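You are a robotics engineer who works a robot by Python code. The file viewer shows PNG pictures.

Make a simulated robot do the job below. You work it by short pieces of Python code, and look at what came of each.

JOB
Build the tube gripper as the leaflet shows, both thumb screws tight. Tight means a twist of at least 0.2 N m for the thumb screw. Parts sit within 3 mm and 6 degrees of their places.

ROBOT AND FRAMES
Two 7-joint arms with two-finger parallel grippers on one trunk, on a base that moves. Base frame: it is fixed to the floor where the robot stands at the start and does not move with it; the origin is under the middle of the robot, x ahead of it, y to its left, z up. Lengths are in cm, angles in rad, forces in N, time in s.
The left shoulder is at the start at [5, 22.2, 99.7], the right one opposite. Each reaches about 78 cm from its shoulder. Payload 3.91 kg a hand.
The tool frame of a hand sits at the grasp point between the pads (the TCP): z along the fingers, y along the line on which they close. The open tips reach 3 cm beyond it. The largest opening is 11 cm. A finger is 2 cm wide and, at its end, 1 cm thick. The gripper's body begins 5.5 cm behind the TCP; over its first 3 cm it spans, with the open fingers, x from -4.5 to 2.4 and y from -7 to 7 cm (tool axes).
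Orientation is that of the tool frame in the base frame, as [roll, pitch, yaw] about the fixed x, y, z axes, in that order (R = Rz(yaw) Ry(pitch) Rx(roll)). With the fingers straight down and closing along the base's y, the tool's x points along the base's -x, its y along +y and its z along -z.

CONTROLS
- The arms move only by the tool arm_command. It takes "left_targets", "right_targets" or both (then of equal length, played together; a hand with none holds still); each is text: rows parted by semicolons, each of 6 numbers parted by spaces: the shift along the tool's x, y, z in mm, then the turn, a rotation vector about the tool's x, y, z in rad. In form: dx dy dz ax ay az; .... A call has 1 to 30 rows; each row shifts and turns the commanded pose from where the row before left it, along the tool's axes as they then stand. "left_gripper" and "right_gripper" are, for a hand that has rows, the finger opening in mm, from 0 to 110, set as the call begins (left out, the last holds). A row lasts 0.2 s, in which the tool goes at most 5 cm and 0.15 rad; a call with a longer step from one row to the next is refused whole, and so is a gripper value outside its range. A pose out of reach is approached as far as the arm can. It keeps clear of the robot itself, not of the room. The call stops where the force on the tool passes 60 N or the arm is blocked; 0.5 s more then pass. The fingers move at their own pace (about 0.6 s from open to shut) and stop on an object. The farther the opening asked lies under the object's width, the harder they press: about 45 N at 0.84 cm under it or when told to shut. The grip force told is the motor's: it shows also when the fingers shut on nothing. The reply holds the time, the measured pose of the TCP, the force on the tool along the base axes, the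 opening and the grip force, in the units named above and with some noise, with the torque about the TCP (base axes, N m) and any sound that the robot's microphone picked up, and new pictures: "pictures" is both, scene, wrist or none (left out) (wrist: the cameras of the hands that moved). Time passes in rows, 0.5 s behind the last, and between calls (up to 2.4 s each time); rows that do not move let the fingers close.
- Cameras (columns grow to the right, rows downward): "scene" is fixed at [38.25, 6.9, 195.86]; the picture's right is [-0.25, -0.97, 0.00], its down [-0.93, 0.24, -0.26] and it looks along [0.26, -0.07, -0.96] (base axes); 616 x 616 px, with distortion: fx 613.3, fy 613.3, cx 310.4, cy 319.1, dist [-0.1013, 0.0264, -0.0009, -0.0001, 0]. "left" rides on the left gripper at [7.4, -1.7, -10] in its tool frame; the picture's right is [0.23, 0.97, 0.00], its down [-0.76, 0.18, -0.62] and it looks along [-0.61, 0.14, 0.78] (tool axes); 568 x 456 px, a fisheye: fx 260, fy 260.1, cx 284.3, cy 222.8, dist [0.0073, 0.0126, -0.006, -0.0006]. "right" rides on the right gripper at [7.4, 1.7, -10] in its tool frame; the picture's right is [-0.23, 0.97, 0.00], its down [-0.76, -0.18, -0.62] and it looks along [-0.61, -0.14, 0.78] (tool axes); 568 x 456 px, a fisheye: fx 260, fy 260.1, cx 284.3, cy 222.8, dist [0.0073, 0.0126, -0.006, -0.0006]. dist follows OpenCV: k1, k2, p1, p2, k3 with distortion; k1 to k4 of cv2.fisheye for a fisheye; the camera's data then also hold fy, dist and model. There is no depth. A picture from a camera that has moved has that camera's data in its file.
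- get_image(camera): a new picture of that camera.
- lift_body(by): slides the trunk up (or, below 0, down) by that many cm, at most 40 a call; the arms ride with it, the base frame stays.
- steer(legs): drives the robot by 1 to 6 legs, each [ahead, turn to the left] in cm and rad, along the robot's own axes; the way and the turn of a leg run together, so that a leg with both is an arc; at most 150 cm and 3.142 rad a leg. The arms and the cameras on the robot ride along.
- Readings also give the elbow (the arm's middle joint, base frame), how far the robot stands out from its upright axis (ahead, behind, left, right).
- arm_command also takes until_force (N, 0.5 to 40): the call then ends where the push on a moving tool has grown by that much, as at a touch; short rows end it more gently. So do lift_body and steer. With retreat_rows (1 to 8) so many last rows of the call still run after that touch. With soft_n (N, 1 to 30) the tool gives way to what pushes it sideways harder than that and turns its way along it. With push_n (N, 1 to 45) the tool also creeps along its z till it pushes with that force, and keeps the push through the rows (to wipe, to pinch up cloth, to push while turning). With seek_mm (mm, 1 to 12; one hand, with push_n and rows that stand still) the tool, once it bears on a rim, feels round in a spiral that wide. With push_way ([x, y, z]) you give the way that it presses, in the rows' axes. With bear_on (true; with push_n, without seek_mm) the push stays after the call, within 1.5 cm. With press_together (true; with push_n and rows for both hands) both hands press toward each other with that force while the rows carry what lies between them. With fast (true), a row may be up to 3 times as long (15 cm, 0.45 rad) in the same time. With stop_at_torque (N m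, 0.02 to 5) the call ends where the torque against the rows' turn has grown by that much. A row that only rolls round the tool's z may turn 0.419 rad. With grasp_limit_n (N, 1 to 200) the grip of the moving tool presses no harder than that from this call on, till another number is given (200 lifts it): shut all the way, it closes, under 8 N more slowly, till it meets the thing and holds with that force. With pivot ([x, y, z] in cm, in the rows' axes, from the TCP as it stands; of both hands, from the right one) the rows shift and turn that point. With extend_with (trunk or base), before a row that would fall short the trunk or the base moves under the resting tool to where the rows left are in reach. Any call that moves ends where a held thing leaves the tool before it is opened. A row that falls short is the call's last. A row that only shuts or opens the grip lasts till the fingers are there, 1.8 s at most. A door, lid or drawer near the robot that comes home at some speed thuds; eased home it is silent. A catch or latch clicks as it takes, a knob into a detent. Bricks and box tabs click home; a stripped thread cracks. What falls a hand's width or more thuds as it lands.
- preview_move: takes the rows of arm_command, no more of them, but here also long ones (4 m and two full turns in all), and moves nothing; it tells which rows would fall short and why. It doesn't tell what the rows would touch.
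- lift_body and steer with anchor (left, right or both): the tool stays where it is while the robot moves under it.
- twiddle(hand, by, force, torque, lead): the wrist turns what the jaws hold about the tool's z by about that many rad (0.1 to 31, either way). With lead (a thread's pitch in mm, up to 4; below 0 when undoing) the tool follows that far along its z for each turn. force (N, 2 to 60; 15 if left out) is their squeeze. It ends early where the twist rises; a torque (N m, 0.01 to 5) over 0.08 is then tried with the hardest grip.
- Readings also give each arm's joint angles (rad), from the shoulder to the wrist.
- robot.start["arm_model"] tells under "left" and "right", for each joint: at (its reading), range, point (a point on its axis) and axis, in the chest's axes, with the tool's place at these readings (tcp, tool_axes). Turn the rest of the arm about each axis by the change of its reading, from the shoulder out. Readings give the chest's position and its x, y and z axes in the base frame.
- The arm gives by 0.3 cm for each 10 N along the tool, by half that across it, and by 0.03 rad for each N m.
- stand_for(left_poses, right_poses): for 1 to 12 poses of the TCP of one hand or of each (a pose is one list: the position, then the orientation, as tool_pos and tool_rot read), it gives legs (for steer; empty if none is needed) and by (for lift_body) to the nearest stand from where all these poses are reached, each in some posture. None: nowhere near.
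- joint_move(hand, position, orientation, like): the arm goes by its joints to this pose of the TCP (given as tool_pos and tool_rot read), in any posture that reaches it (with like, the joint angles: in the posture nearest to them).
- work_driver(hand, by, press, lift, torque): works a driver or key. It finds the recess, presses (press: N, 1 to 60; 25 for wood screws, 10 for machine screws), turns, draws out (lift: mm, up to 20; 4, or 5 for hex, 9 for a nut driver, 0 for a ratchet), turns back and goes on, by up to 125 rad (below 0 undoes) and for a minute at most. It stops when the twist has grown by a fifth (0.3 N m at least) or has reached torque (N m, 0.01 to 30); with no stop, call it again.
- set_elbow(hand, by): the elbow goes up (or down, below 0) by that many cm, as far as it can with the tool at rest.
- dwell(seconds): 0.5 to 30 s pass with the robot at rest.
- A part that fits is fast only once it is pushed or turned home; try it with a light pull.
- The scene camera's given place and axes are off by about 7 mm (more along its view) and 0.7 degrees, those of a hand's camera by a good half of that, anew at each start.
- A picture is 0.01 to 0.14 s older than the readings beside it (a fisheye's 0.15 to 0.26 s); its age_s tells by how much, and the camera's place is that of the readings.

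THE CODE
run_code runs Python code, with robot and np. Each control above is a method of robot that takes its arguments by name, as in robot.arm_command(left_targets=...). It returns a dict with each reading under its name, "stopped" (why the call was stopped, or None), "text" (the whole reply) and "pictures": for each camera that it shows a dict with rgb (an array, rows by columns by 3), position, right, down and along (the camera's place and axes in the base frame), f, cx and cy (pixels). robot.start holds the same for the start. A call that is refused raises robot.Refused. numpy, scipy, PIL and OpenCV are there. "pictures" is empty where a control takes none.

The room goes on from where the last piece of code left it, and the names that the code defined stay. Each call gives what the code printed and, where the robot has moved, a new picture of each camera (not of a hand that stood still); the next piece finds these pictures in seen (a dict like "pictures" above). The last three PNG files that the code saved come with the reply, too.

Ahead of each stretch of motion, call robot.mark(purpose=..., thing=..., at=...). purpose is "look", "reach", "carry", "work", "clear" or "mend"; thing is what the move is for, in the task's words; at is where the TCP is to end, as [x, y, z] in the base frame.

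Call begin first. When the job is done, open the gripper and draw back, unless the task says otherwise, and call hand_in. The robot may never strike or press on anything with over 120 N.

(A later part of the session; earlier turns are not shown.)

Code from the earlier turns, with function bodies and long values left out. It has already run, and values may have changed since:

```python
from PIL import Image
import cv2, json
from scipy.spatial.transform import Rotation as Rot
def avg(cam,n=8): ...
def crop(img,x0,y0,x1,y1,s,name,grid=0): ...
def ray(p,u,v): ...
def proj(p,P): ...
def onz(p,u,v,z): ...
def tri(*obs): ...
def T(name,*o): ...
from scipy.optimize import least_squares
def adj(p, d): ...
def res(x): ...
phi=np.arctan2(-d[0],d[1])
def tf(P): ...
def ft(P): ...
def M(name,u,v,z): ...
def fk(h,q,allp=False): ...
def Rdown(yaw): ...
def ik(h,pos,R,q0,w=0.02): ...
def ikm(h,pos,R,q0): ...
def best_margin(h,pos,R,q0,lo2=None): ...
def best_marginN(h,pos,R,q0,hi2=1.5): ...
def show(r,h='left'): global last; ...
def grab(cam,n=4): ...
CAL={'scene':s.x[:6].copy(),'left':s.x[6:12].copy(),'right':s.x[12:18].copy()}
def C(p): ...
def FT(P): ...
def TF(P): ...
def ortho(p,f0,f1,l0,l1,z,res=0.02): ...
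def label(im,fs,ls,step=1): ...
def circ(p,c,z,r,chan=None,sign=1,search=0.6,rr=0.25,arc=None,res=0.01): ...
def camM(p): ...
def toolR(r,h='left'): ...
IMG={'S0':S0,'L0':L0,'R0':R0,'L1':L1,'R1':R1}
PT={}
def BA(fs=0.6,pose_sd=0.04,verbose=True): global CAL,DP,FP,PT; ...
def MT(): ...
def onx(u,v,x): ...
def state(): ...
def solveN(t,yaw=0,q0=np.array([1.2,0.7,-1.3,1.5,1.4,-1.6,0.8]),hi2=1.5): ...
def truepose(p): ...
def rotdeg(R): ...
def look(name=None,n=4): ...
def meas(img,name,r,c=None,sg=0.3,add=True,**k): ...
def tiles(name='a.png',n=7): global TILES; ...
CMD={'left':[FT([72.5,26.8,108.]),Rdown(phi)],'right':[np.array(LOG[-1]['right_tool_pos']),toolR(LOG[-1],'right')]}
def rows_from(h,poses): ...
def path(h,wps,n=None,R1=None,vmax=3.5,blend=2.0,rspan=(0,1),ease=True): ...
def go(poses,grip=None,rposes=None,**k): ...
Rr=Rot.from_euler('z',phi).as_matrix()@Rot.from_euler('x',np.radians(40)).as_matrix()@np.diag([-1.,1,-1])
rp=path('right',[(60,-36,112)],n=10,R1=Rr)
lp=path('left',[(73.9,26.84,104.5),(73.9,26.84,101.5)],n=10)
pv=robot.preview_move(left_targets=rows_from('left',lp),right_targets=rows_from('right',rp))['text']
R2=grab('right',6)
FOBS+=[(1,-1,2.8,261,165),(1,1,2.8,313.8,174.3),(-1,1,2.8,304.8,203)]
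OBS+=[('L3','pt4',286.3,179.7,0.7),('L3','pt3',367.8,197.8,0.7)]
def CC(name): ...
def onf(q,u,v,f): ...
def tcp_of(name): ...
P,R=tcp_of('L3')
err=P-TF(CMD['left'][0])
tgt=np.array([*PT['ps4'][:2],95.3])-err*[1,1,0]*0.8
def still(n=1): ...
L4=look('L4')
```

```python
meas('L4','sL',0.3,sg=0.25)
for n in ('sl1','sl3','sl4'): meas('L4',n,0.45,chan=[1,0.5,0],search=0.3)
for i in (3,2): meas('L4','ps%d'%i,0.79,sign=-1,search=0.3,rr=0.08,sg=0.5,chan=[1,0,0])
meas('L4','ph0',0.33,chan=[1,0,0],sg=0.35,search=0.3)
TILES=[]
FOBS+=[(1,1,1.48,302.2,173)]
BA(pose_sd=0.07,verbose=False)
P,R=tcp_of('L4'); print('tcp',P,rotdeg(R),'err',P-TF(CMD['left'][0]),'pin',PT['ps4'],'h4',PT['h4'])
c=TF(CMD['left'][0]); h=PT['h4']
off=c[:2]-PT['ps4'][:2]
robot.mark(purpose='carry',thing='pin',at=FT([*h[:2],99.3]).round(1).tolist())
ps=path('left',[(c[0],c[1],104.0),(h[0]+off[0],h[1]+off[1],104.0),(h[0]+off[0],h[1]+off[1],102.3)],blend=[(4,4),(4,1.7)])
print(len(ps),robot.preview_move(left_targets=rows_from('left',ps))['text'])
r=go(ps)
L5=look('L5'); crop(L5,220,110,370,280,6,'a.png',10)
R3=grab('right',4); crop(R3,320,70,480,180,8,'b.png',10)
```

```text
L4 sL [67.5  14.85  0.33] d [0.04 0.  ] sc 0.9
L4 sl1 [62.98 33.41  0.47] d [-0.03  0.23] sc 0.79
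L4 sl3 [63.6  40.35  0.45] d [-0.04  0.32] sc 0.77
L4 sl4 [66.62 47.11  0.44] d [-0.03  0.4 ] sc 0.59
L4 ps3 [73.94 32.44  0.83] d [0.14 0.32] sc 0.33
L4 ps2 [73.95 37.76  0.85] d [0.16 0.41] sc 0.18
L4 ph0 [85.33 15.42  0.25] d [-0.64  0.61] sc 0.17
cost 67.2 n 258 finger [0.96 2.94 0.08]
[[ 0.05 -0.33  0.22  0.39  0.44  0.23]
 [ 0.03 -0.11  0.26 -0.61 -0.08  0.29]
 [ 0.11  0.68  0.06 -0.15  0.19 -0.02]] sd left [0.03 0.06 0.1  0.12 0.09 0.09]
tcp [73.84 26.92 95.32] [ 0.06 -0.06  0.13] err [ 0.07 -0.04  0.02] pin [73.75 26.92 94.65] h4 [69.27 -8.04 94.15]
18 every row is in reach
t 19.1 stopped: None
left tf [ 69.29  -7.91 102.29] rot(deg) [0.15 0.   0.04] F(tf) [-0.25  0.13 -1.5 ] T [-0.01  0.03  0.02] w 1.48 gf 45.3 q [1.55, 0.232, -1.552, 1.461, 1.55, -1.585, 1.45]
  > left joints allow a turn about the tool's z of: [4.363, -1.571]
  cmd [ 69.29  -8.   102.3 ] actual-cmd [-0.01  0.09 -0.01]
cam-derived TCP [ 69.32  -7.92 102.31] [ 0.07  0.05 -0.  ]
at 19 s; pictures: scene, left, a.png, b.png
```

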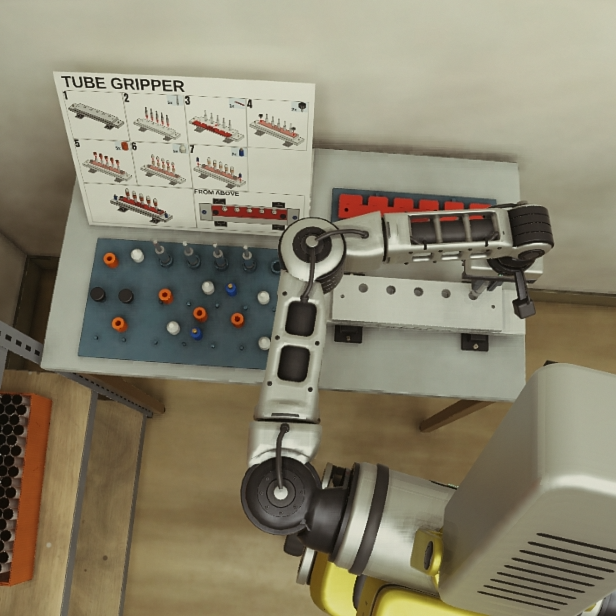

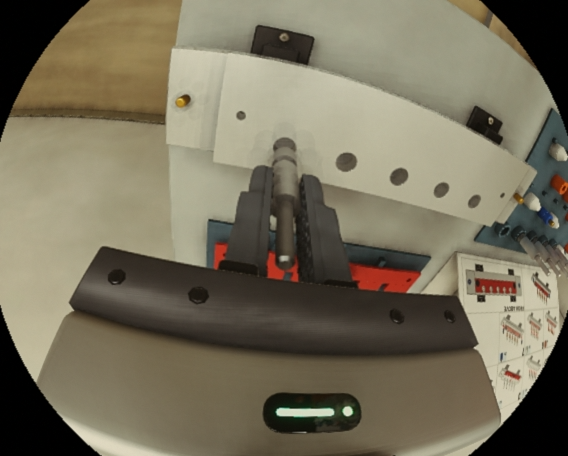

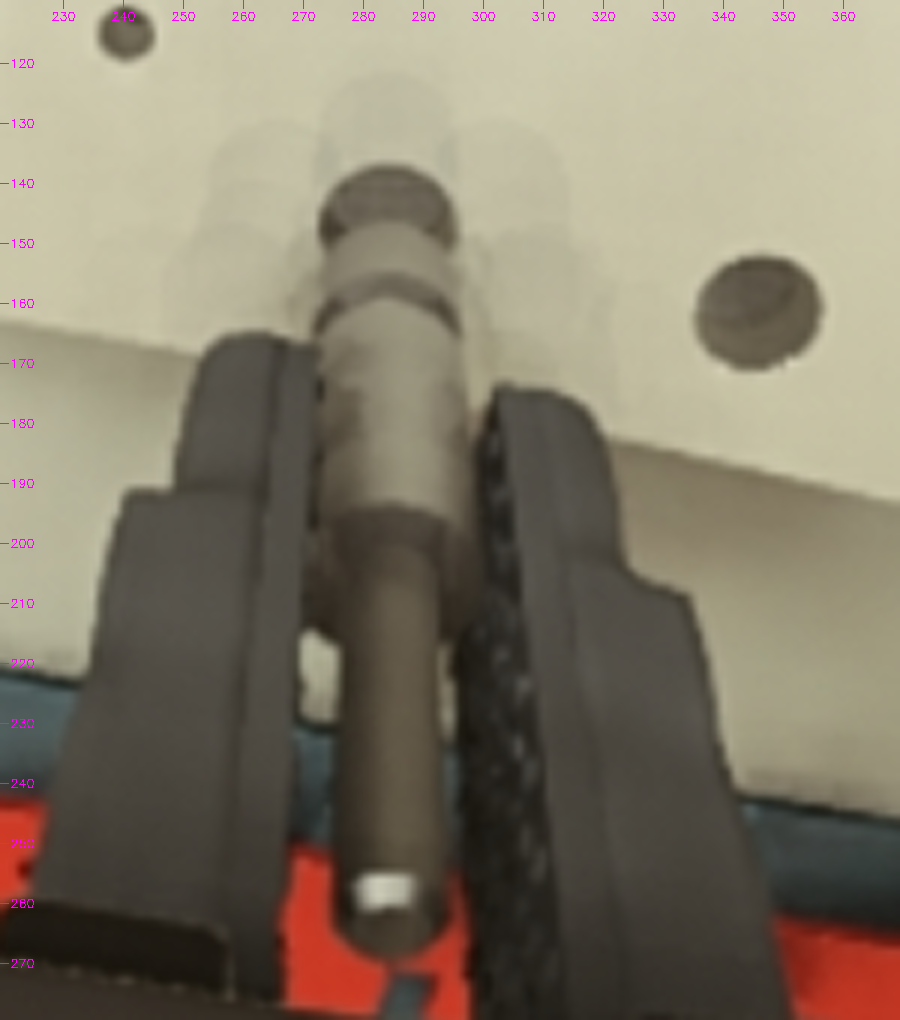

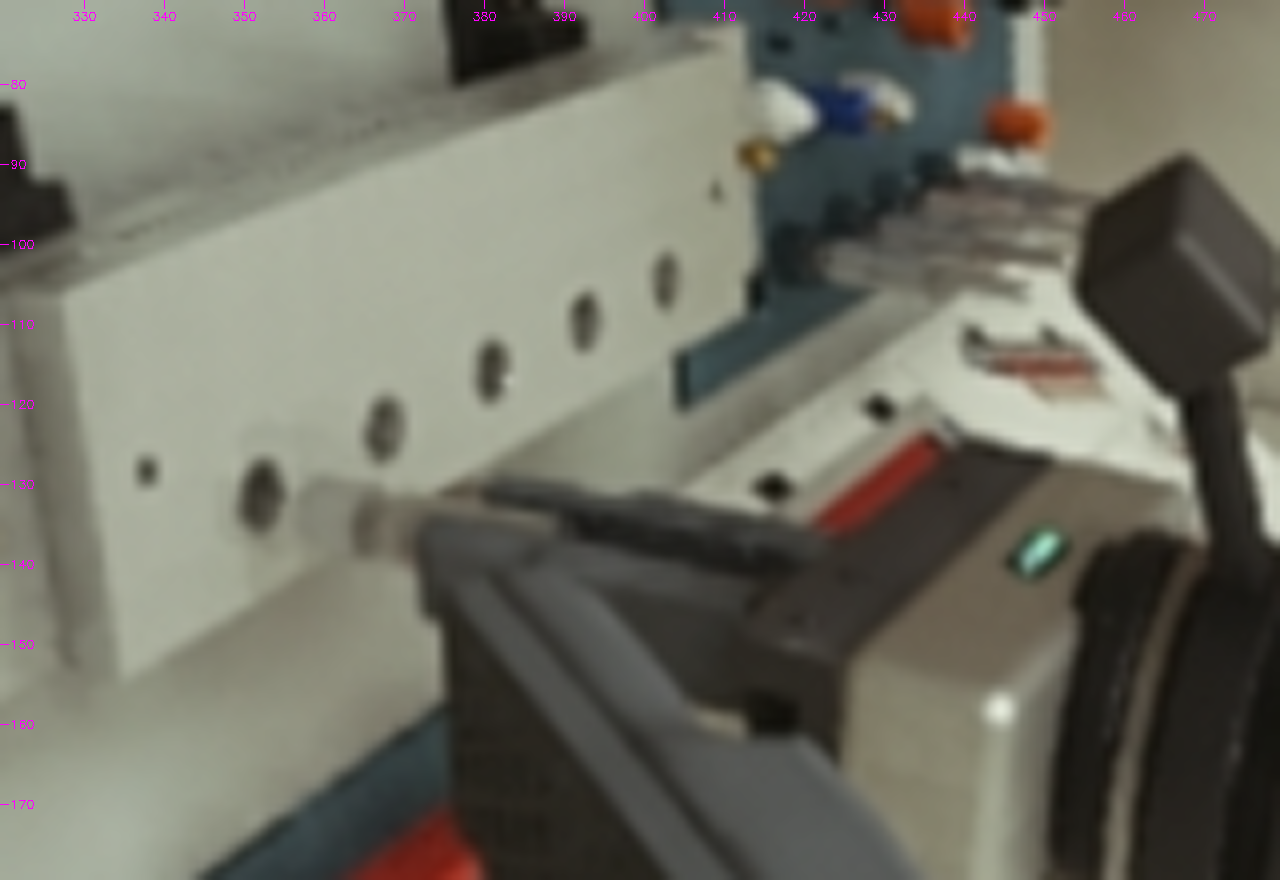

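```python
OBS[:]=[o for o in OBS if not(o[0]=='L4' and o[1]=='ph0')]
for n in ('h0','h1','h2','h3'): meas('L5',n,0.82,sg=0.2)
meas('L5','h4',0.82,sg=0.4,arc=(90,270),rr=0.02,search=0.3)
for n in ('sL','sR'): meas('L5',n,0.32,sg=0.2)
tiles()
OBS+=[('L5','boltR',283.8,37.3,0.6),('L5','boltL',491,120.5,0.7),('R2','boltR',313,88.5,0.7),('R2','boltL',381.8,67.5,0.7)]
FOBS+=[(1,-1,1.48,273,167)]
BA(pose_sd=0.07,verbose=False)
def resid(img):
    q=CC(img); print(img,DP[img]*[1,1,1,57.3,57.3,57.3],[(o[1],tuple(np.round(proj(q,FT(PT[o[1]]))-o[2:4],1))) for o in OBS if o[0]==img and o[1] in PT])
np.set_printoptions(legacy='1.25')
for k in IMG: 
    if k in DP: resid(k)
for n in PT:
    if n[:2] in('ps','pt','h0','h4','sL','sR','ph','sl'): print(n,PT[n])
P,R=tcp_of('L5'); print('tcp',P,rotdeg(R),'err',P-TF(CMD['left'][0]))
```

```text
L5 h0 [69.23 11.57  0.82] d [-0.05  0.21] sc 0.47
L5 h1 [69.23  6.71  0.83] d [-0.05  0.2 ] sc 0.57
L5 h2 [69.22  1.84  0.83] d [-0.05  0.17] sc 0.65
L5 h3 [69.22 -3.04  0.83] d [-0.06  0.16] sc 0.67
L5 h4 [69.21 -7.91  0.84] d [-0.06  0.13] sc 0.63
L5 sL [67.43 15.11  0.3 ] d [-0.05  0.22] sc 0.48
L5 sR [ 67.4  -11.44   0.33] d [-0.07  0.1 ] sc 0.76
cost 43.1 n 280 finger [0.96 2.95 0.08]
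[[-0.02 -0.4   0.32  0.34  0.47  0.25]
 [ 0.04 -0.1   0.28 -0.56 -0.12  0.3 ]
 [ 0.14  0.63  0.06 -0.17  0.21 -0.  ]] sd left [0.02 0.06 0.09 0.12 0.07 0.08]
S0 [-0. -0.  0.  0.  0.  0.] [('tcR', (-0.2, 0.3)), ('tcL', (-0.1, -0.0)), ('boltR', (-0.1, 0.3)), ('boltL', (-0.1, 0.2)), ('mc', (-0.1, 0.1)), ('st', (-0.1, -0.0)), ('n1', (-0.1, -0.1)), ('n2', (-0.2, 0.1)), ('n3', (-0.4, -0.1)), ('n4', (-0.1, -0.1)), ('n5', (-0.1, 0.5)), ('n6', (-0.2, 0.3)), ('h0', (0.0, -0.1)), ('h1', (-0.0, -0.2)), ('h2', (-0.0, -0.0)), ('h3', (-0.0, 0.1)), ('h4', (0.0, -0.0)), ('sL', (0.0, -0.1)), ('sR', (-0.1, 0.0)), ('bl1', (-0.0, 0.1)), ('bl2', (-0.1, -0.1)), ('pt4', (-0.0, -0.1)), ('pt2', (-0.0, 0.4)), ('pt1', (0.0, 0.5)), ('pt0', (-0.2, 0.3)), ('th1', (-0.0, 0.1)), ('th2', (0.0, 0.2)), ('sl1', (-0.0, -0.0)), ('sl2', (-0.1, -0.1)), ('sl3', (0.1, -0.1)), ('sl4', (0.1, -0.1)), ('sl5', (-0.0, -0.0)), ('ps0', (0.0, 0.1)), ('ps1', (0.1, 0.2)), ('ps2', (0.1, -0.1)), ('ps3', (0.0, -0.1)), ('ps4', (0.1, -0.0)), ('pt3', (-0.2, -0.3)), ('ph0', (0.2, 0.1)), ('ph', (0.2, 0.0))]
L0 [ 0.    0.07 -0.03 -0.04 -0.   -0.01] [('tcR', (-0.5, -0.2)), ('tcL', (0.2, -0.6)), ('boltR', (0.0, 0.7)), ('sR', (-0.1, -0.4)), ('h4', (-0.0, 0.0)), ('h3', (-0.2, -0.0)), ('h2', (-0.1, -0.1)), ('mc', (0.2, 0.6)), ('sl1', (0.2, -0.1)), ('ph', (0.3, 0.1)), ('st', (-0.1, -0.1)), ('n2', (-0.1, 0.7)), ('n3', (0.2, 0.1)), ('n4', (0.2, -0.1)), ('n5', (-0.2, 0.8)), ('n6', (-0.3, 0.5))]
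R0 [-0.01  0.03  0.04 -0.02 -0.02  0.01] [('tcR', (0.0, 0.5)), ('tcL', (-0.4, 0.3)), ('boltR', (0.0, -0.0)), ('boltL', (-0.2, 0.5)), ('sR', (0.2, -0.3)), ('h4', (0.2, -0.3)), ('mc', (0.0, 0.2)), ('sl2', (-0.2, -0.0)), ('n1', (-0.1, 0.2)), ('n2', (-0.3, -0.2))]
L1 [ 0.17 -0.17 -0.03  0.04  0.05 -0.  ] [('h0', (0.1, -0.1)), ('h1', (0.0, -0.0)), ('h3', (0.0, -0.1)), ('h4', (0.0, -0.0)), ('sL', (0.1, -0.1)), ('sR', (-0.1, 0.0)), ('bl1', (-0.1, -0.1)), ('bl2', (-0.1, 0.1)), ('pt4', (0.6, 0.7)), ('pt2', (0.0, 0.5)), ('pt1', (-0.1, 0.3)), ('pt0', (0.1, 0.1)), ('th1', (-0.1, 0.1)), ('th2', (-0.0, 0.3)), ('n1', (-0.0, -0.2)), ('n2', (0.3, -0.1)), ('n3', (0.1, -0.0)), ('n4', (-0.3, -0.1)), ('n5', (-0.1, 0.0)), ('n6', (-0.1, -0.1)), ('mc', (-0.5, -0.2)), ('boltL', (0.1, -0.2)), ('boltR', (-0.1, -0.1)), ('sl1', (-0.2, 0.0)), ('sl2', (0.1, -0.4)), ('sl3', (0.1, 0.0)), ('sl4', (-0.0, -0.4)), ('sl5', (0.0, 0.0)), ('ps1', (-0.2, 0.0)), ('ps2', (-0.1, 0.1)), ('ps4', (0.1, 0.5)), ('ps0', (0.1, 0.3)), ('ph0', (0.2, 0.0))]
R1 [ 0.03 -0.09 -0.06  0.04  0.02 -0.02] [('h0', (-0.1, 0.0)), ('h1', (0.0, -0.0)), ('h2', (0.0, 0.0)), ('h3', (0.1, 0.1)), ('h4', (0.0, -0.1)), ('sL', (0.0, -0.0)), ('sR', (-0.1, 0.0)), ('boltR', (-0.0, -0.5)), ('boltL', (-0.0, -0.6)), ('ph0', (-0.7, -0.2)), ('ph', (0.1, -0.0))]
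L2 [ 0.04  0.03 -0.02 -0.02 -0.03  0.04] [('h0', (-0.0, -0.0)), ('h1', (-0.0, -0.1)), ('h2', (0.0, -0.1)), ('sL', (-0.0, -0.0)), ('sl1', (-0.2, -0.1)), ('sl2', (-0.1, 0.1)), ('sl3', (0.0, -0.0)), ('sl4', (0.0, 0.1)), ('sl5', (0.0, 0.0)), ('ps1', (0.2, 0.1)), ('ps2', (0.2, 0.2)), ('ps3', (0.2, 0.1)), ('ps4', (0.2, -0.1)), ('pt4', (-0.1, -0.1)), ('pt3', (0.1, 0.2)), ('pt2', (-0.0, 0.1)), ('pt1', (0.1, 0.3)), ('pt0', (-0.5, 0.1)), ('bl1', (0.0, 0.1)), ('bl2', (0.1, -0.2)), ('n4', (0.0, 0.0)), ('n3', (-0.4, -0.1)), ('n2', (-0.4, -0.1))]
L3 [-0.05  0.02 -0.05  0.01  0.02 -0.05] [('h0', (-0.0, 0.1)), ('h1', (0.0, 0.0)), ('sL', (-0.1, 0.1)), ('sl1', (0.1, 0.1)), ('sl2', (-0.0, 0.1)), ('sl3', (0.1, -0.0)), ('sl4', (0.1, -0.1)), ('sl5', (-0.0, -0.1)), ('ps4', (-0.1, -0.1)), ('ps3', (0.1, -0.1)), ('ps2', (0.1, -0.1)), ('ph0', (0.0, 0.1)), ('ph', (-0.0, 0.0)), ('pt4', (-0.1, -0.3)), ('pt3', (-0.2, -0.5))]
R2 [-0.01  0.08  0.02 -0.03  0.    0.01] [('h0', (0.0, -0.2)), ('h1', (-0.0, -0.0)), ('h2', (0.0, 0.1)), ('h3', (0.0, -0.0)), ('h4', (-0.0, 0.1)), ('sL', (0.1, -0.0)), ('sR', (-0.2, 0.1)), ('boltR', (0.1, 0.5)), ('boltL', (0.3, 0.2))]
L4 [-0.08 -0.1   0.04  0.01 -0.03  0.02] [('sL', (0.0, -0.0)), ('sl1', (0.1, -0.0)), ('sl3', (-0.0, -0.0)), ('sl4', (-0.1, 0.1)), ('ps3', (-0.3, -0.1)), ('ps2', (-0.1, -0.2))]
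L5 [-0.07  0.    0.04 -0.01 -0.01 -0.01] [('h0', (0.0, 0.0)), ('h1', (-0.0, -0.1)), ('h2', (-0.0, -0.0)), ('h3', (-0.1, 0.0)), ('h4', (-0.0, 0.0)), ('sL', (0.1, 0.0)), ('sR', (0.1, 0.0)), ('boltR', (-0.1, 0.0)), ('boltL', (-0.5, 0.2))]
sR [ 67.42 -11.5   94.18]
h4 [69.23 -7.98 94.18]
sl1 [63.   33.21 90.88]
sl2 [60.72 54.47 90.88]
ph [ 85.9  -11.51  90.1 ]
h0 [69.24 11.39 94.18]
sL [67.45 14.92 94.18]
sl3 [63.63 40.05 90.88]
sl4 [66.62 46.72 90.88]
sl5 [72.84 57.98 90.88]
pt4 [73.8  26.93 98.16]
pt2 [73.77 37.35 98.16]
pt1 [73.7  42.56 98.16]
pt0 [73.73 47.77 98.16]
ps4 [73.73 26.93 94.62]
ps2 [73.73 37.34 94.62]
ps1 [73.72 42.54 94.62]
ps0 [73.7  47.79 94.62]
ph0 [85.93 14.89 90.1 ]
ps3 [73.73 32.14 94.62]
pt3 [73.82 32.15 98.16]
tcp [ 69.37  -7.98 102.28] [0.06 0.05 0.  ] err [ 0.07  0.02 -0.02]
at 19 s; pictures: a.png
```

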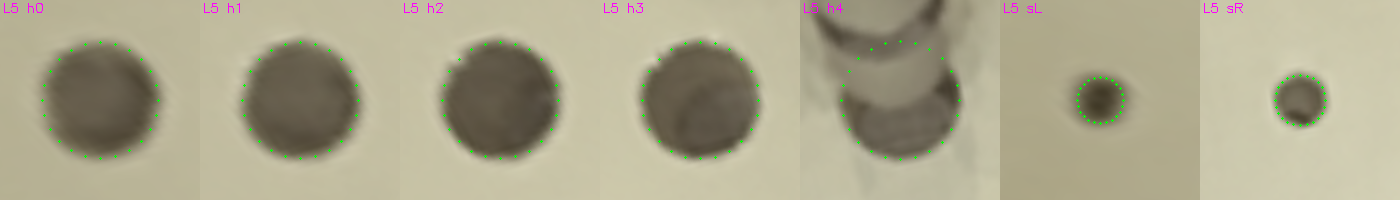

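```python
def IM(name): return adj(IMG[name],DP.get(name,np.zeros(6)))
def overlay(name,circles,box,s=8,fn='a.png'):
    q=CC(name); im=crop(IMG[name],*box,s,fn)
    for (f,l,z,rr,col) in circles:
        a=np.radians(np.arange(0,360,8)); uv=proj(q,FT(np.stack([f+rr*np.cos(a),l+rr*np.sin(a),np.full(len(a),z)],1)))
        for u,v in uv: cv2.circle(im,(int(round((u-box[0]+.5)*s-.5)),int(round((v-box[1]+.5)*s-.5))),1,col,-1)
    Image.fromarray(im).save(fn); return im
P4,_=tcp_of('L4'); P5,_=tcp_of('L5'); print(P4,P5)
zs=P5[2]-(P4[2]-PT['ps4'][2]); f0,l0=P5[:2]+PT['ps4'][:2]-P4[:2]; print('pin now',f0,l0,zs)
for v in (146.5,155,158.7,193.5): print(v,onf(CC('L5'),284.3,v,f0-0.8))
G=(0,255,0);Y=(255,255,0)
overlay('L5',[(f0,l0,zs,0.8,G),(f0,l0,zs+3.54,0.36,G),(f0,l0,zs-4.2,0.8,G),(f0,l0,zs-6.2,0.8,G),(*PT['h4'],0.83,Y)],(250,125,320,280))
print(circ(IM('L5'),(f0,l0),zs,0.8,sign=1,arc=(140,220),rr=0.001,search=0.1))
```

```text
[73.81 26.91 95.31] [ 69.37  -7.98 102.28]
pin now 69.28762794785519 -7.970951295078823 101.58727452311871
146.5 [68.49 -8.15 95.83]
155 [68.49 -8.15 97.23]
158.7 [68.49 -8.15 97.77]
193.5 [ 68.49  -8.16 101.66]
(array([69.31, -8.02,  0.8 ]), 0.3589845299720764, array([283.49, 207.08]))
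at 19 s; pictures: a.png
```

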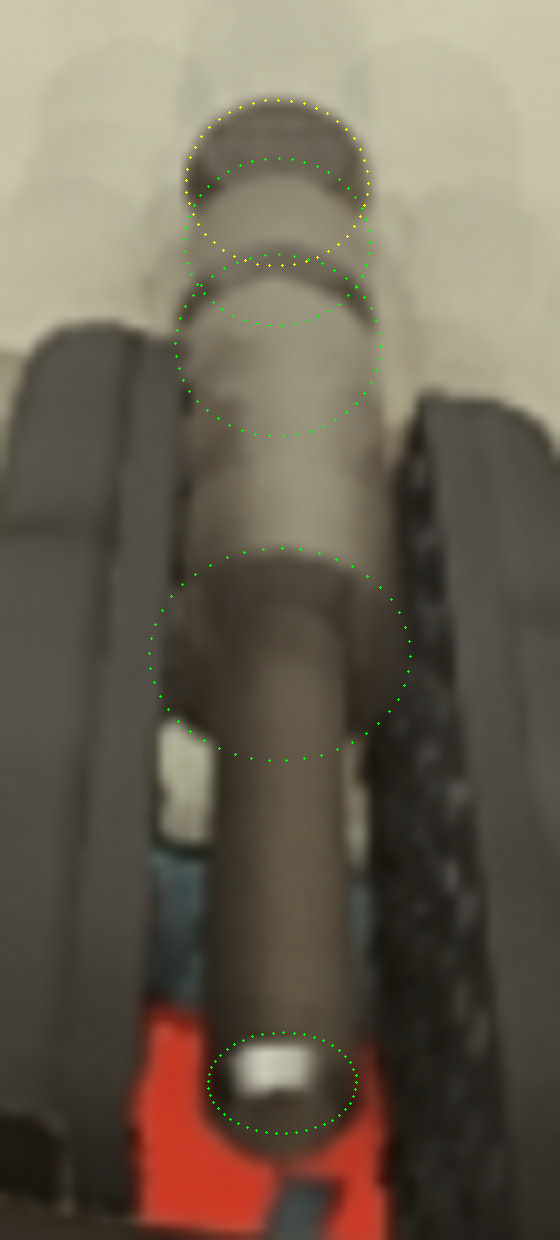

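```python
c=TF(CMD['left'][0]); t=c+[-0.07,0.0,0]
def line(pts,R=None): return [(FT(p),CMD['left'][1] if R is None else R) for p in pts]
zs_=[101.8,101.3,100.9,100.5,100.1,99.7,99.4,99.2,99.0,98.8,98.6]
r=go(line([(t[0],t[1],z) for z in zs_]),until_force=10)
L6=look('L6'); crop(L6,220,110,370,280,6,'a.png',10)
R3=grab('right',4); crop(R3,320,90,420,170,10,'b.png',10)
```

```text
t 21.9 stopped: stopped in row 11 (left hand): the force on the tool changed by as much as was asked; the commanded pose now lies on the row's line, as far along as the tool got
left tf [69.24 -7.97 99.35] rot(deg) [0.15 0.11 0.04] F(tf) [ 0.38  0.44 -0.3 ] T [-0.01  0.01 -0.01] w 1.48 gf 44.8 q [1.494, 0.23, -1.576, 1.457, 1.501, -1.541, 1.449]
  > left joints allow a turn about the tool's z of: [4.363, -1.571]
  > stopped in row 11 (left hand): the force on the tool changed by as much as was asked; the commanded pose now lies on the row's line, as far along as the tool got
  cmd [69.22 -8.   98.6 ] actual-cmd [0.01 0.03 0.75]
cam-derived TCP [69.37 -7.89 99.37] [ 0.07  0.01 -0.04]
at 22 s; pictures: scene, left, a.png, b.png
```

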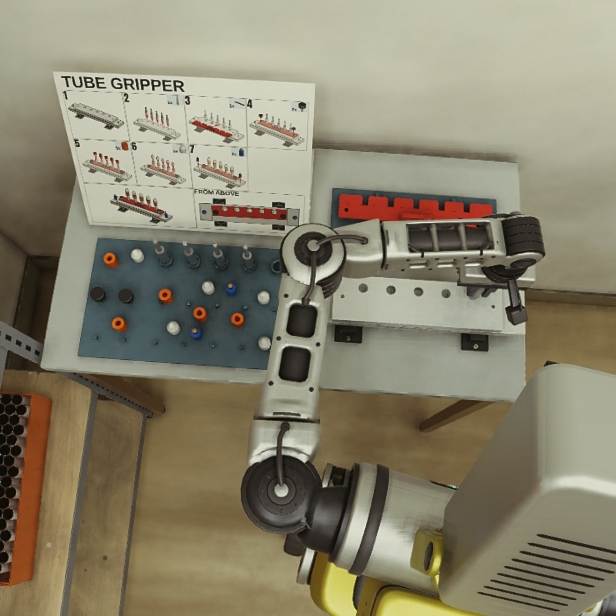

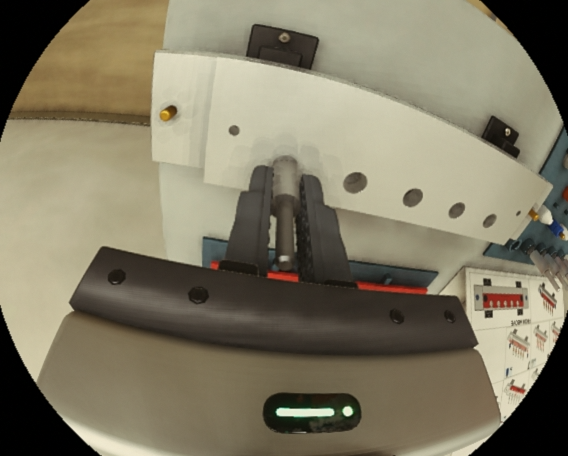

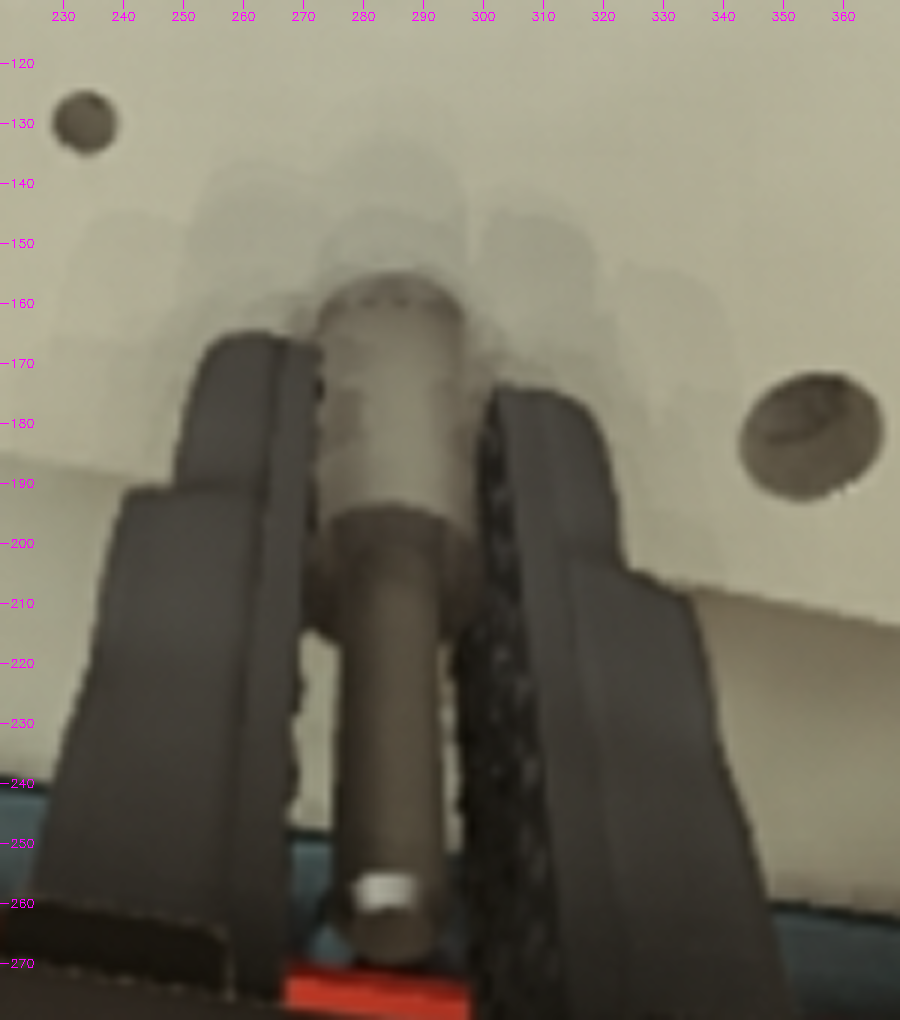

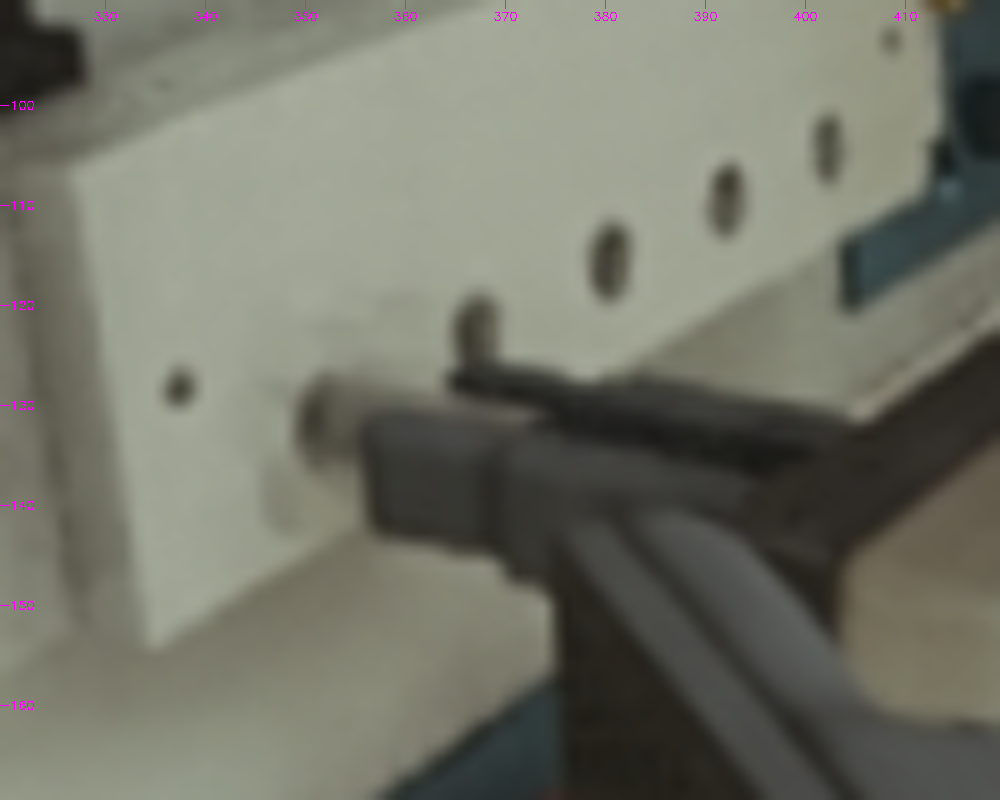

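```python
def mark(purpose,thing,t): robot.mark(purpose=purpose,thing=thing,at=FT(t).round(1).tolist())
def cmd(): return TF(CMD['left'][0])
def setz(z): CMD['left'][0]=np.array([*CMD['left'][0][:2],z])
setz(99.35)
LM={'h':dict(r=0.825),'s':dict(r=0.32),'sl':dict(r=0.45,chan=[1,0.5,0]),'ps':dict(r=0.81,sign=-1,rr=0.05,chan=[1,0,0])}
def locate(name,feats,quiet=False):
    """pose of picture from known circles"""
    p=IMG[name]; ob=[]
    for n in feats:
        k=dict(LM['s' if n in('sL','sR') else n.rstrip('0123456789')]); rr=k.pop('r')
        uv=proj(C(p),FT(PT[n]))
        if not(12<uv[0]<556 and 12<uv[1]<444) or np.hypot(uv[0]-284,uv[1]-223)>270: continue
        x,sc,uv=circ(p,PT[n][:2],PT[n][2],rr,search=0.36,**k)
        if sc>(0.25 if n[0]=='p' else 0.4): ob.append((n,uv,0.4 if n[0]=='p' else 0.2))
    def res(d): 
        q=adj(p,CAL['left']+d); return np.concatenate([(proj(q,FT(PT[n]))-uv)/sg for n,uv,sg in ob]+[d/np.array([.1]*3+[.001]*3)])
    s=least_squares(res,np.zeros(6),loss='soft_l1'); DP[name]=s.x
    P,R=tcp_of(name)
    print(name,'used',[o[0] for o in ob],'rms',round(float(np.sqrt(np.mean(s.fun**2))),2),'tcp',P,rotdeg(R),'err',P-cmd())
    return P
def held_xy(name,zt,r,**k):
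    """centre of a held circle at tool depth zt, as offset from the TCP (table frame)"""
    P,R=tcp_of(name); c=P+TF(R[:,2])*zt
    x,sc,uv=circ(IM(name),c[:2],c[2],r,**k); return x,x[:2]-P[:2],sc
P=locate('L6',['h0','h1','h2','h3','sL','sR'])
print(held_xy('L6',0.69,0.8,sign=1,arc=(140,220),rr=0.001,search=0.2))
c=cmd(); mark('clear','pin',c); r=go(still(),grip=28)
t=np.array([*PT['ps3'][:2],95.3])+[-0.03,0.03,0]; mark('reach','pin',t)
ps=path('left',[(t[0],c[1],102.8),(t[0],t[1],102.8),t],blend=[(2.2,5),(3,1.8)])
r=go(ps)
r=go(still(),grip=0)
look('G3'); Pg=locate('G3',['sL','sl1','sl3','sl4','ps2','ps1'])
crop(IMG['G3'],220,110,370,280,5,'a.png',10);
```

```text
L6 used ['h0', 'h1', 'h2', 'h3', 'sL', 'sR'] rms 0.57 tcp [69.27 -8.03 99.3 ] [ 0.07  0.02 -0.01] err [ 0.04 -0.02 -0.05]
(array([69.21, -8.05,  0.8 ]), array([-0.06, -0.02]), 0.4290916323661804)
t 22.4 stopped: None
left tf [69.24 -7.96 99.34] rot(deg) [0.15 0.11 0.04] F(tf) [-0.5  -0.38  0.  ] T [-0.01 -0.01  0.02] w 2.77 gf 0.0 q [1.494, 0.232, -1.576, 1.457, 1.501, -1.541, 1.449]
  > left joints allow a turn about the tool's z of: [4.363, -1.571]
  cmd [69.22 -8.   99.35] actual-cmd [ 0.02  0.05 -0.01]
t 27.0 stopped: None
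left tf [73.77 32.38 95.16] rot(deg) [0.15 0.11 0.04] F(tf) [-0.16  0.47  0.7 ] T [0.01 0.   0.03] w 2.77 gf 0.0 q [1.339, 1.297, -1.517, 1.7, 1.485, -1.414, 0.628]
  > left joints allow a turn about the tool's z of: [3.491, -2.269]
  cmd [73.7  32.17 95.3 ] actual-cmd [ 0.07  0.21 -0.14]
t 27.6 stopped: None
left tf [73.77 32.37 95.21] rot(deg) [0.15 0.11 0.04] F(tf) [ 0.45 -0.69 -0.2 ] T [-0.01 -0.    0.01] w 1.45 gf 45.0 q [1.339, 1.297, -1.515, 1.7, 1.487, -1.415, 0.628]
  > left joints allow a turn about the tool's z of: [3.491, -2.269]
  cmd [73.7  32.17 95.3 ] actual-cmd [ 0.07  0.2  -0.09]
cam-derived TCP [73.8  32.19 95.24] [ 0.13  0.07 -0.06]
G3 used ['sl3', 'sl4', 'ps2'] rms 0.33 tcp [73.7  32.21 95.24] [ 0.13  0.08 -0.05] err [ 0.    0.04 -0.06]
at 28 s; pictures: scene, left, a.png
```

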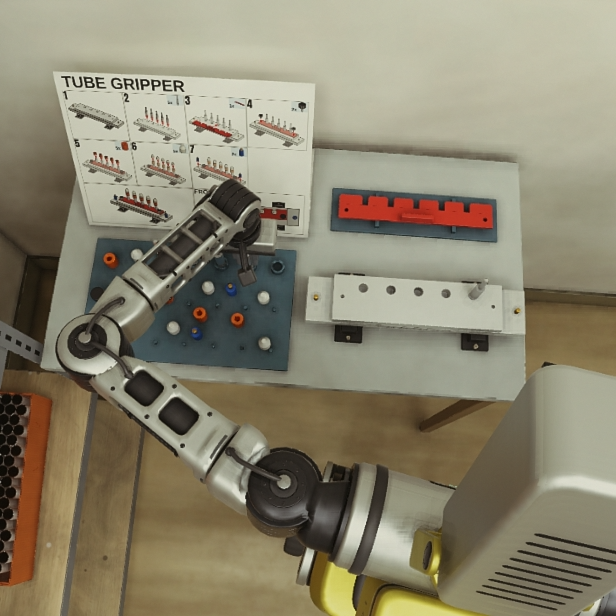

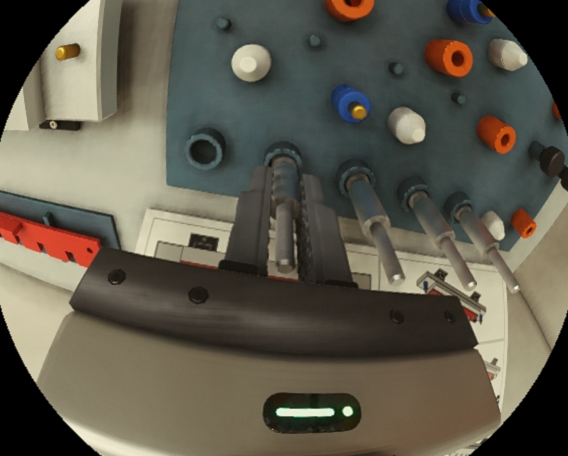

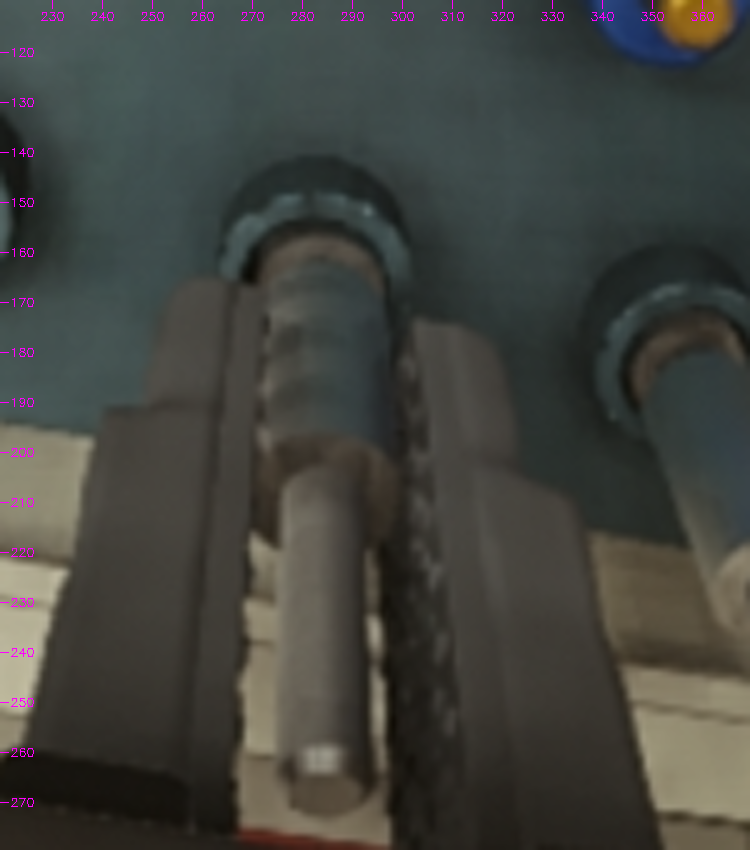

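```python
def carry_pin(i,gname,feats):
    Pg,_=tcp_of(gname); off=PT['ps%d'%i][:2]-Pg[:2]; zt=Pg[2]-PT['ps%d'%i][2]; h=PT['h%d'%i]; c=cmd()
    t=np.array([*(h[:2]-off-[0.04,0]),101.9]); mark('carry','pin',[*t[:2],99.3])
    go(path('left',[(c[0],c[1],103.6),(t[0],t[1],103.6),t],blend=[(3.5,3.5),(4,1.7)]))
    nm='H%d'%i; look(nm); P=locate(nm,feats)
    x,o2,sc=held_xy(nm,zt,0.8,sign=1,arc=(140,220),rr=0.001,search=0.15)
    e1=P[:2]+off-h[:2]; e2=P[:2]+o2-h[:2]; print('pin-hole by grip',e1,'by picture',e2,round(sc,2))
    f0,l0=P[:2]+off; zs=P[2]-zt
    overlay(nm,[(f0,l0,zs,0.8,G),(f0,l0,zs-4.3,0.8,G),(*h,0.83,Y)],(250,125,320,280),s=5,fn='a.png')
    return (e1+e2)/2,zt,np.linalg.norm(e1-e2)
def seat_pin(e,zt):
    t=cmd()-[*e,0]; zseat=99.3-0.69+zt
    r=go(line([(t[0],t[1],z) for z in zseat+np.array([2.3,1.9,1.5,1.1,0.7,0.35,0.1,-0.1,-0.25,-0.4,-0.55,-0.7])]),until_force=8)
    p=look('tmp'); z=(r['left_tool_pos'][2]+p['position'][2]-10)/2; setz(z); print('z',z,'expected',zseat); return z-zseat
e,zt,dis=carry_pin(3,'G3',['h0','h1','h2','sL','sR'])
if np.linalg.norm(e)<0.2 and dis<0.15:
    dz=seat_pin(e,zt); crop(IMG['tmp'],200,110,370,280,4,'b.png',10)
```

```text
t 31.6 stopped: None
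left tf [ 69.01  -3.05 101.86] rot(deg) [0.15 0.11 0.04] F(tf) [ 0.09  0.66 -1.5 ] T [-0.01  0.02  0.  ] w 1.45 gf 45.1 q [1.529, 0.398, -1.52, 1.63, 1.538, -1.609, 1.45]
  > left joints allow a turn about the tool's z of: [4.363, -1.571]
  cmd [ 69.17  -3.07 101.9 ] actual-cmd [-0.15  0.02 -0.04]
cam-derived TCP [ 69.12  -2.98 101.79] [ 0.19  0.05 -0.05]
H3 used ['h0', 'h1', 'h2', 'sL', 'sR'] rms 1.07 tcp [ 69.2   -2.93 102.17] [0.19 0.04 0.03] err [0.04 0.14 0.27]
pin-hole by grip [-0.    0.14] by picture [0.02 0.19] 0.3
t 34.2 stopped: stopped in row 11 (left hand): the force on the tool changed by as much as was asked; the commanded pose now lies on the row's line, as far along as the tool got
left tf [69.16 -3.13 99.23] rot(deg) [0.21 0.11 0.04] F(tf) [-0.04  1.04  0.7 ] T [ 0.05 -0.03  0.02] w 1.45 gf 45.4 q [1.491, 0.391, -1.562, 1.616, 1.497, -1.555, 1.445]
  > left joints allow a turn about the tool's z of: [4.363, -1.571]
  > stopped in row 11 (left hand): the force on the tool changed by as much as was asked; the commanded pose now lies on the row's line, as far along as the tool got
  cmd [69.16 -3.23 98.52] actual-cmd [0.01 0.11 0.71]
cam-derived TCP [69.38 -3.01 99.25] [ 0.28  0.03 -0.03]
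z 99.24000000000001 expected 99.2237374063507
at 34 s; pictures: scene, left, a.png, b.png
```

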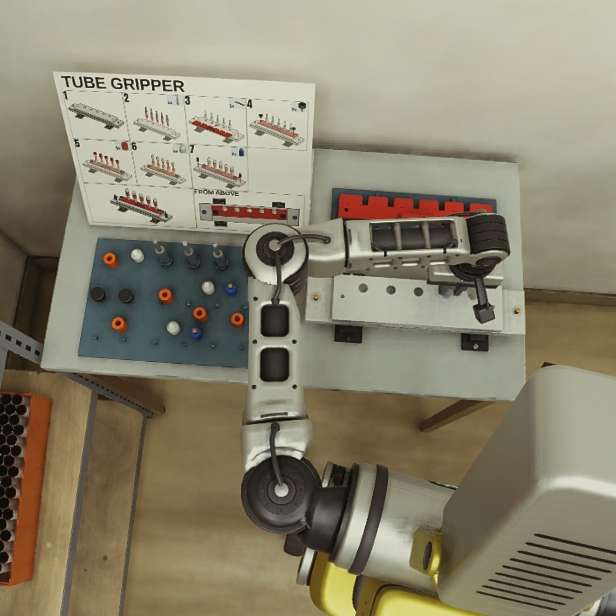

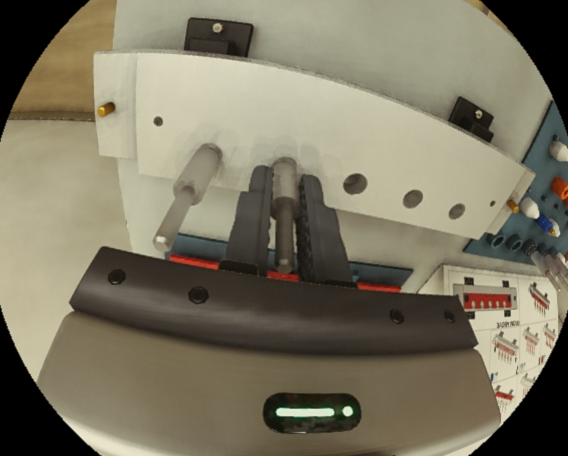

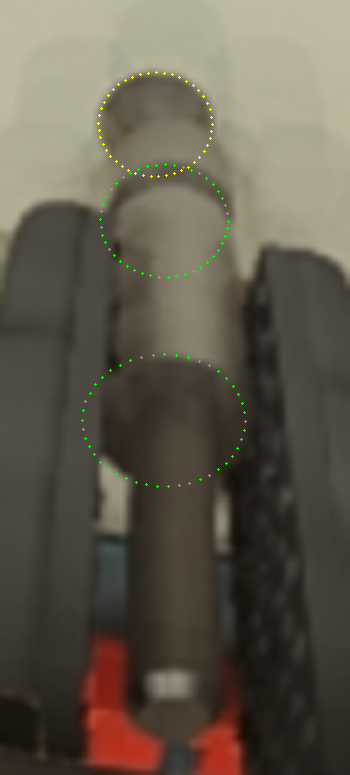

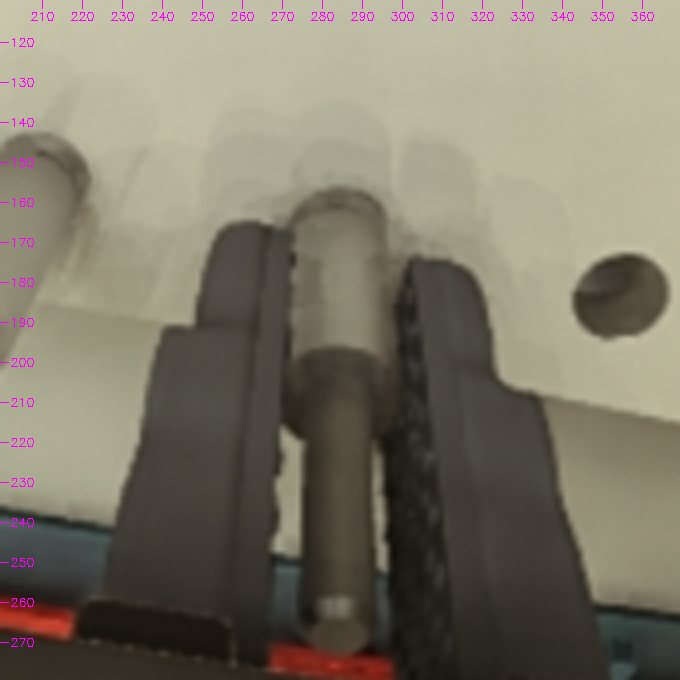

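```python
def soft_end(ps):
    (p0,R0),(p1,R1)=ps[-2],ps[-1]
    return ps[:-1]+[(p0+(p1-p0)*0.8,R1),(p1,R1)]
def fetch_pin(i,feats):
    c=cmd(); mark('clear','pin',c); go(still(),grip=28)
    t=np.array([*PT['ps%d'%i][:2],95.3])+[-0.02,-0.02,0]; mark('reach','pin',t)
    go(path('left',[(t[0],c[1],102.8),(t[0],t[1],102.8),t],blend=[(2.2,5),(3,1.8)]))
    r=go(still(),grip=0)
    look('G%d'%i); locate('G%d'%i,feats)
    return r['left_grip_width']
def carry_pin(i,gname,feats):
    Pg,_=tcp_of(gname); Pg=(Pg+cmd())/2; off=PT['ps%d'%i][:2]-Pg[:2]; off[1]=0; zt=Pg[2]-PT['ps%d'%i][2]; h=PT['h%d'%i]; c=cmd()
    t=np.array([*(h[:2]-off-[0.04,0.01]),101.9]); mark('carry','pin',[*t[:2],99.3])
    go(soft_end(path('left',[(c[0],c[1],103.6),(t[0],t[1],103.6),t],blend=[(3.5,3.5),(4,1.7)])))
    nm='H%d'%i; look(nm); P=locate(nm,feats)
    x,o2,sc=held_xy(nm,zt,0.8,sign=1,arc=(140,220),rr=0.001,search=0.15)
    e1=P[:2]+off-h[:2]; e2=P[:2]+o2-h[:2]; print('pin-hole by grip',e1,'by picture',e2,round(sc,2))
    f0,l0=P[:2]+off; zs=P[2]-zt
    overlay(nm,[(f0,l0,zs,0.8,G),(f0,l0,zs-4.3,0.8,G),(*h,0.83,Y)],(250,125,320,280),s=5,fn='a.png')
    return (e1+e2)/2,zt,np.linalg.norm(e1-e2)
w=fetch_pin(2,['sl1','sl3','sl4','sl2','sl5','ps1','ps0'])
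if 1.35<w<1.6:
    e,zt,dis=carry_pin(2,'G2',['h0','h1','sL','sR'])
    if np.linalg.norm(e)<0.2 and dis<0.15:
        dz=seat_pin(e*0.6,zt); crop(IMG['tmp'],130,110,370,280,4,'b.png',10)
```

```text
t 34.5 stopped: None
left tf [69.17 -3.33 99.22] rot(deg) [0.21 0.11 0.04] F(tf) [-0.73  0.28 -0.3 ] T [-0.02  0.    0.01] w 2.88 gf 0.1 q [1.491, 0.387, -1.562, 1.613, 1.497, -1.557, 1.445]
  > left joints allow a turn about the tool's z of: [4.363, -1.571]
  cmd [69.16 -3.23 99.24] actual-cmd [ 0.01 -0.09 -0.02]
t 39.2 stopped: None
left tf [73.71 37.28 95.22] rot(deg) [0.15 0.   0.04] F(tf) [-0.41 -0.03 -0.2 ] T [-0.01 -0.01  0.02] w 2.88 gf 0.0 q [1.316, 1.377, -1.503, 1.628, 1.51, -1.395, 0.475]
  > left joints allow a turn about the tool's z of: [3.491, -2.443]
  cmd [73.71 37.32 95.3 ] actual-cmd [-0.   -0.04 -0.08]
t 39.7 stopped: None
left tf [73.73 37.27 95.2 ] rot(deg) [0.15 0.   0.04] F(tf) [ 0.09  0.03 -0.4 ] T [-0.    0.01  0.01] w 1.48 gf 44.4 q [1.316, 1.377, -1.503, 1.627, 1.51, -1.393, 0.475]
  > left joints allow a turn about the tool's z of: [3.491, -2.443]
  cmd [73.71 37.32 95.3 ] actual-cmd [ 0.02 -0.05 -0.1 ]
cam-derived TCP [73.84 37.4  95.3 ] [ 0.14 -0.02 -0.09]
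G2 used ['sl3', 'sl4', 'sl5'] rms 0.69 tcp [73.65 37.35 95.22] [ 0.13  0.   -0.08] err [-0.07  0.03 -0.08]
t 43.8 stopped: None
left tf [ 69.06   1.63 101.77] rot(deg) [0.15 0.   0.04] F(tf) [ 0.76 -0.06 -1.2 ] T [0.   0.   0.02] w 1.48 gf 44.8 q [1.532, 0.552, -1.527, 1.756, 1.543, -1.602, 1.422]
  > left joints allow a turn about the tool's z of: [4.363, -1.571]
  cmd [ 69.14   1.7  101.9 ] actual-cmd [-0.08 -0.07 -0.13]
cam-derived TCP [ 69.     1.7  101.87] [ 0.05 -0.1  -0.03]
H2 used ['h0', 'h1', 'sL', 'sR'] rms 0.54 tcp [ 69.09   1.62 102.  ] [ 0.06 -0.11 -0.04] err [-0.05 -0.09  0.1 ]
pin-hole by grip [-0.09 -0.1 ] by picture [-0.06 -0.12] 0.3
t 46.5 stopped: stopped in row 11 (left hand): the force on the tool changed by as much as was asked; the commanded pose now lies on the row's line, as far along as the tool got
left tf [69.26  1.82 99.16] rot(deg) [0.03 0.   0.04] F(tf) [0.41 0.67 0.2 ] T [-0.03  0.02  0.03] w 1.48 gf 45.0 q [1.484, 0.555, -1.548, 1.749, 1.492, -1.562, 1.414]
  > left joints allow a turn about the tool's z of: [4.363, -1.571]
  > stopped in row 11 (left hand): the force on the tool changed by as much as was asked; the commanded pose now lies on the row's line, as far along as the tool got
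  cmd [69.19  1.77 98.55] actual-cmd [0.07 0.05 0.61]
cam-derived TCP [69.13  1.79 99.31] [-0.02 -0.03  0.  ]
z 99.235 expected 99.24866372419334
at 47 s; pictures: scene, left, a.png, b.png
```

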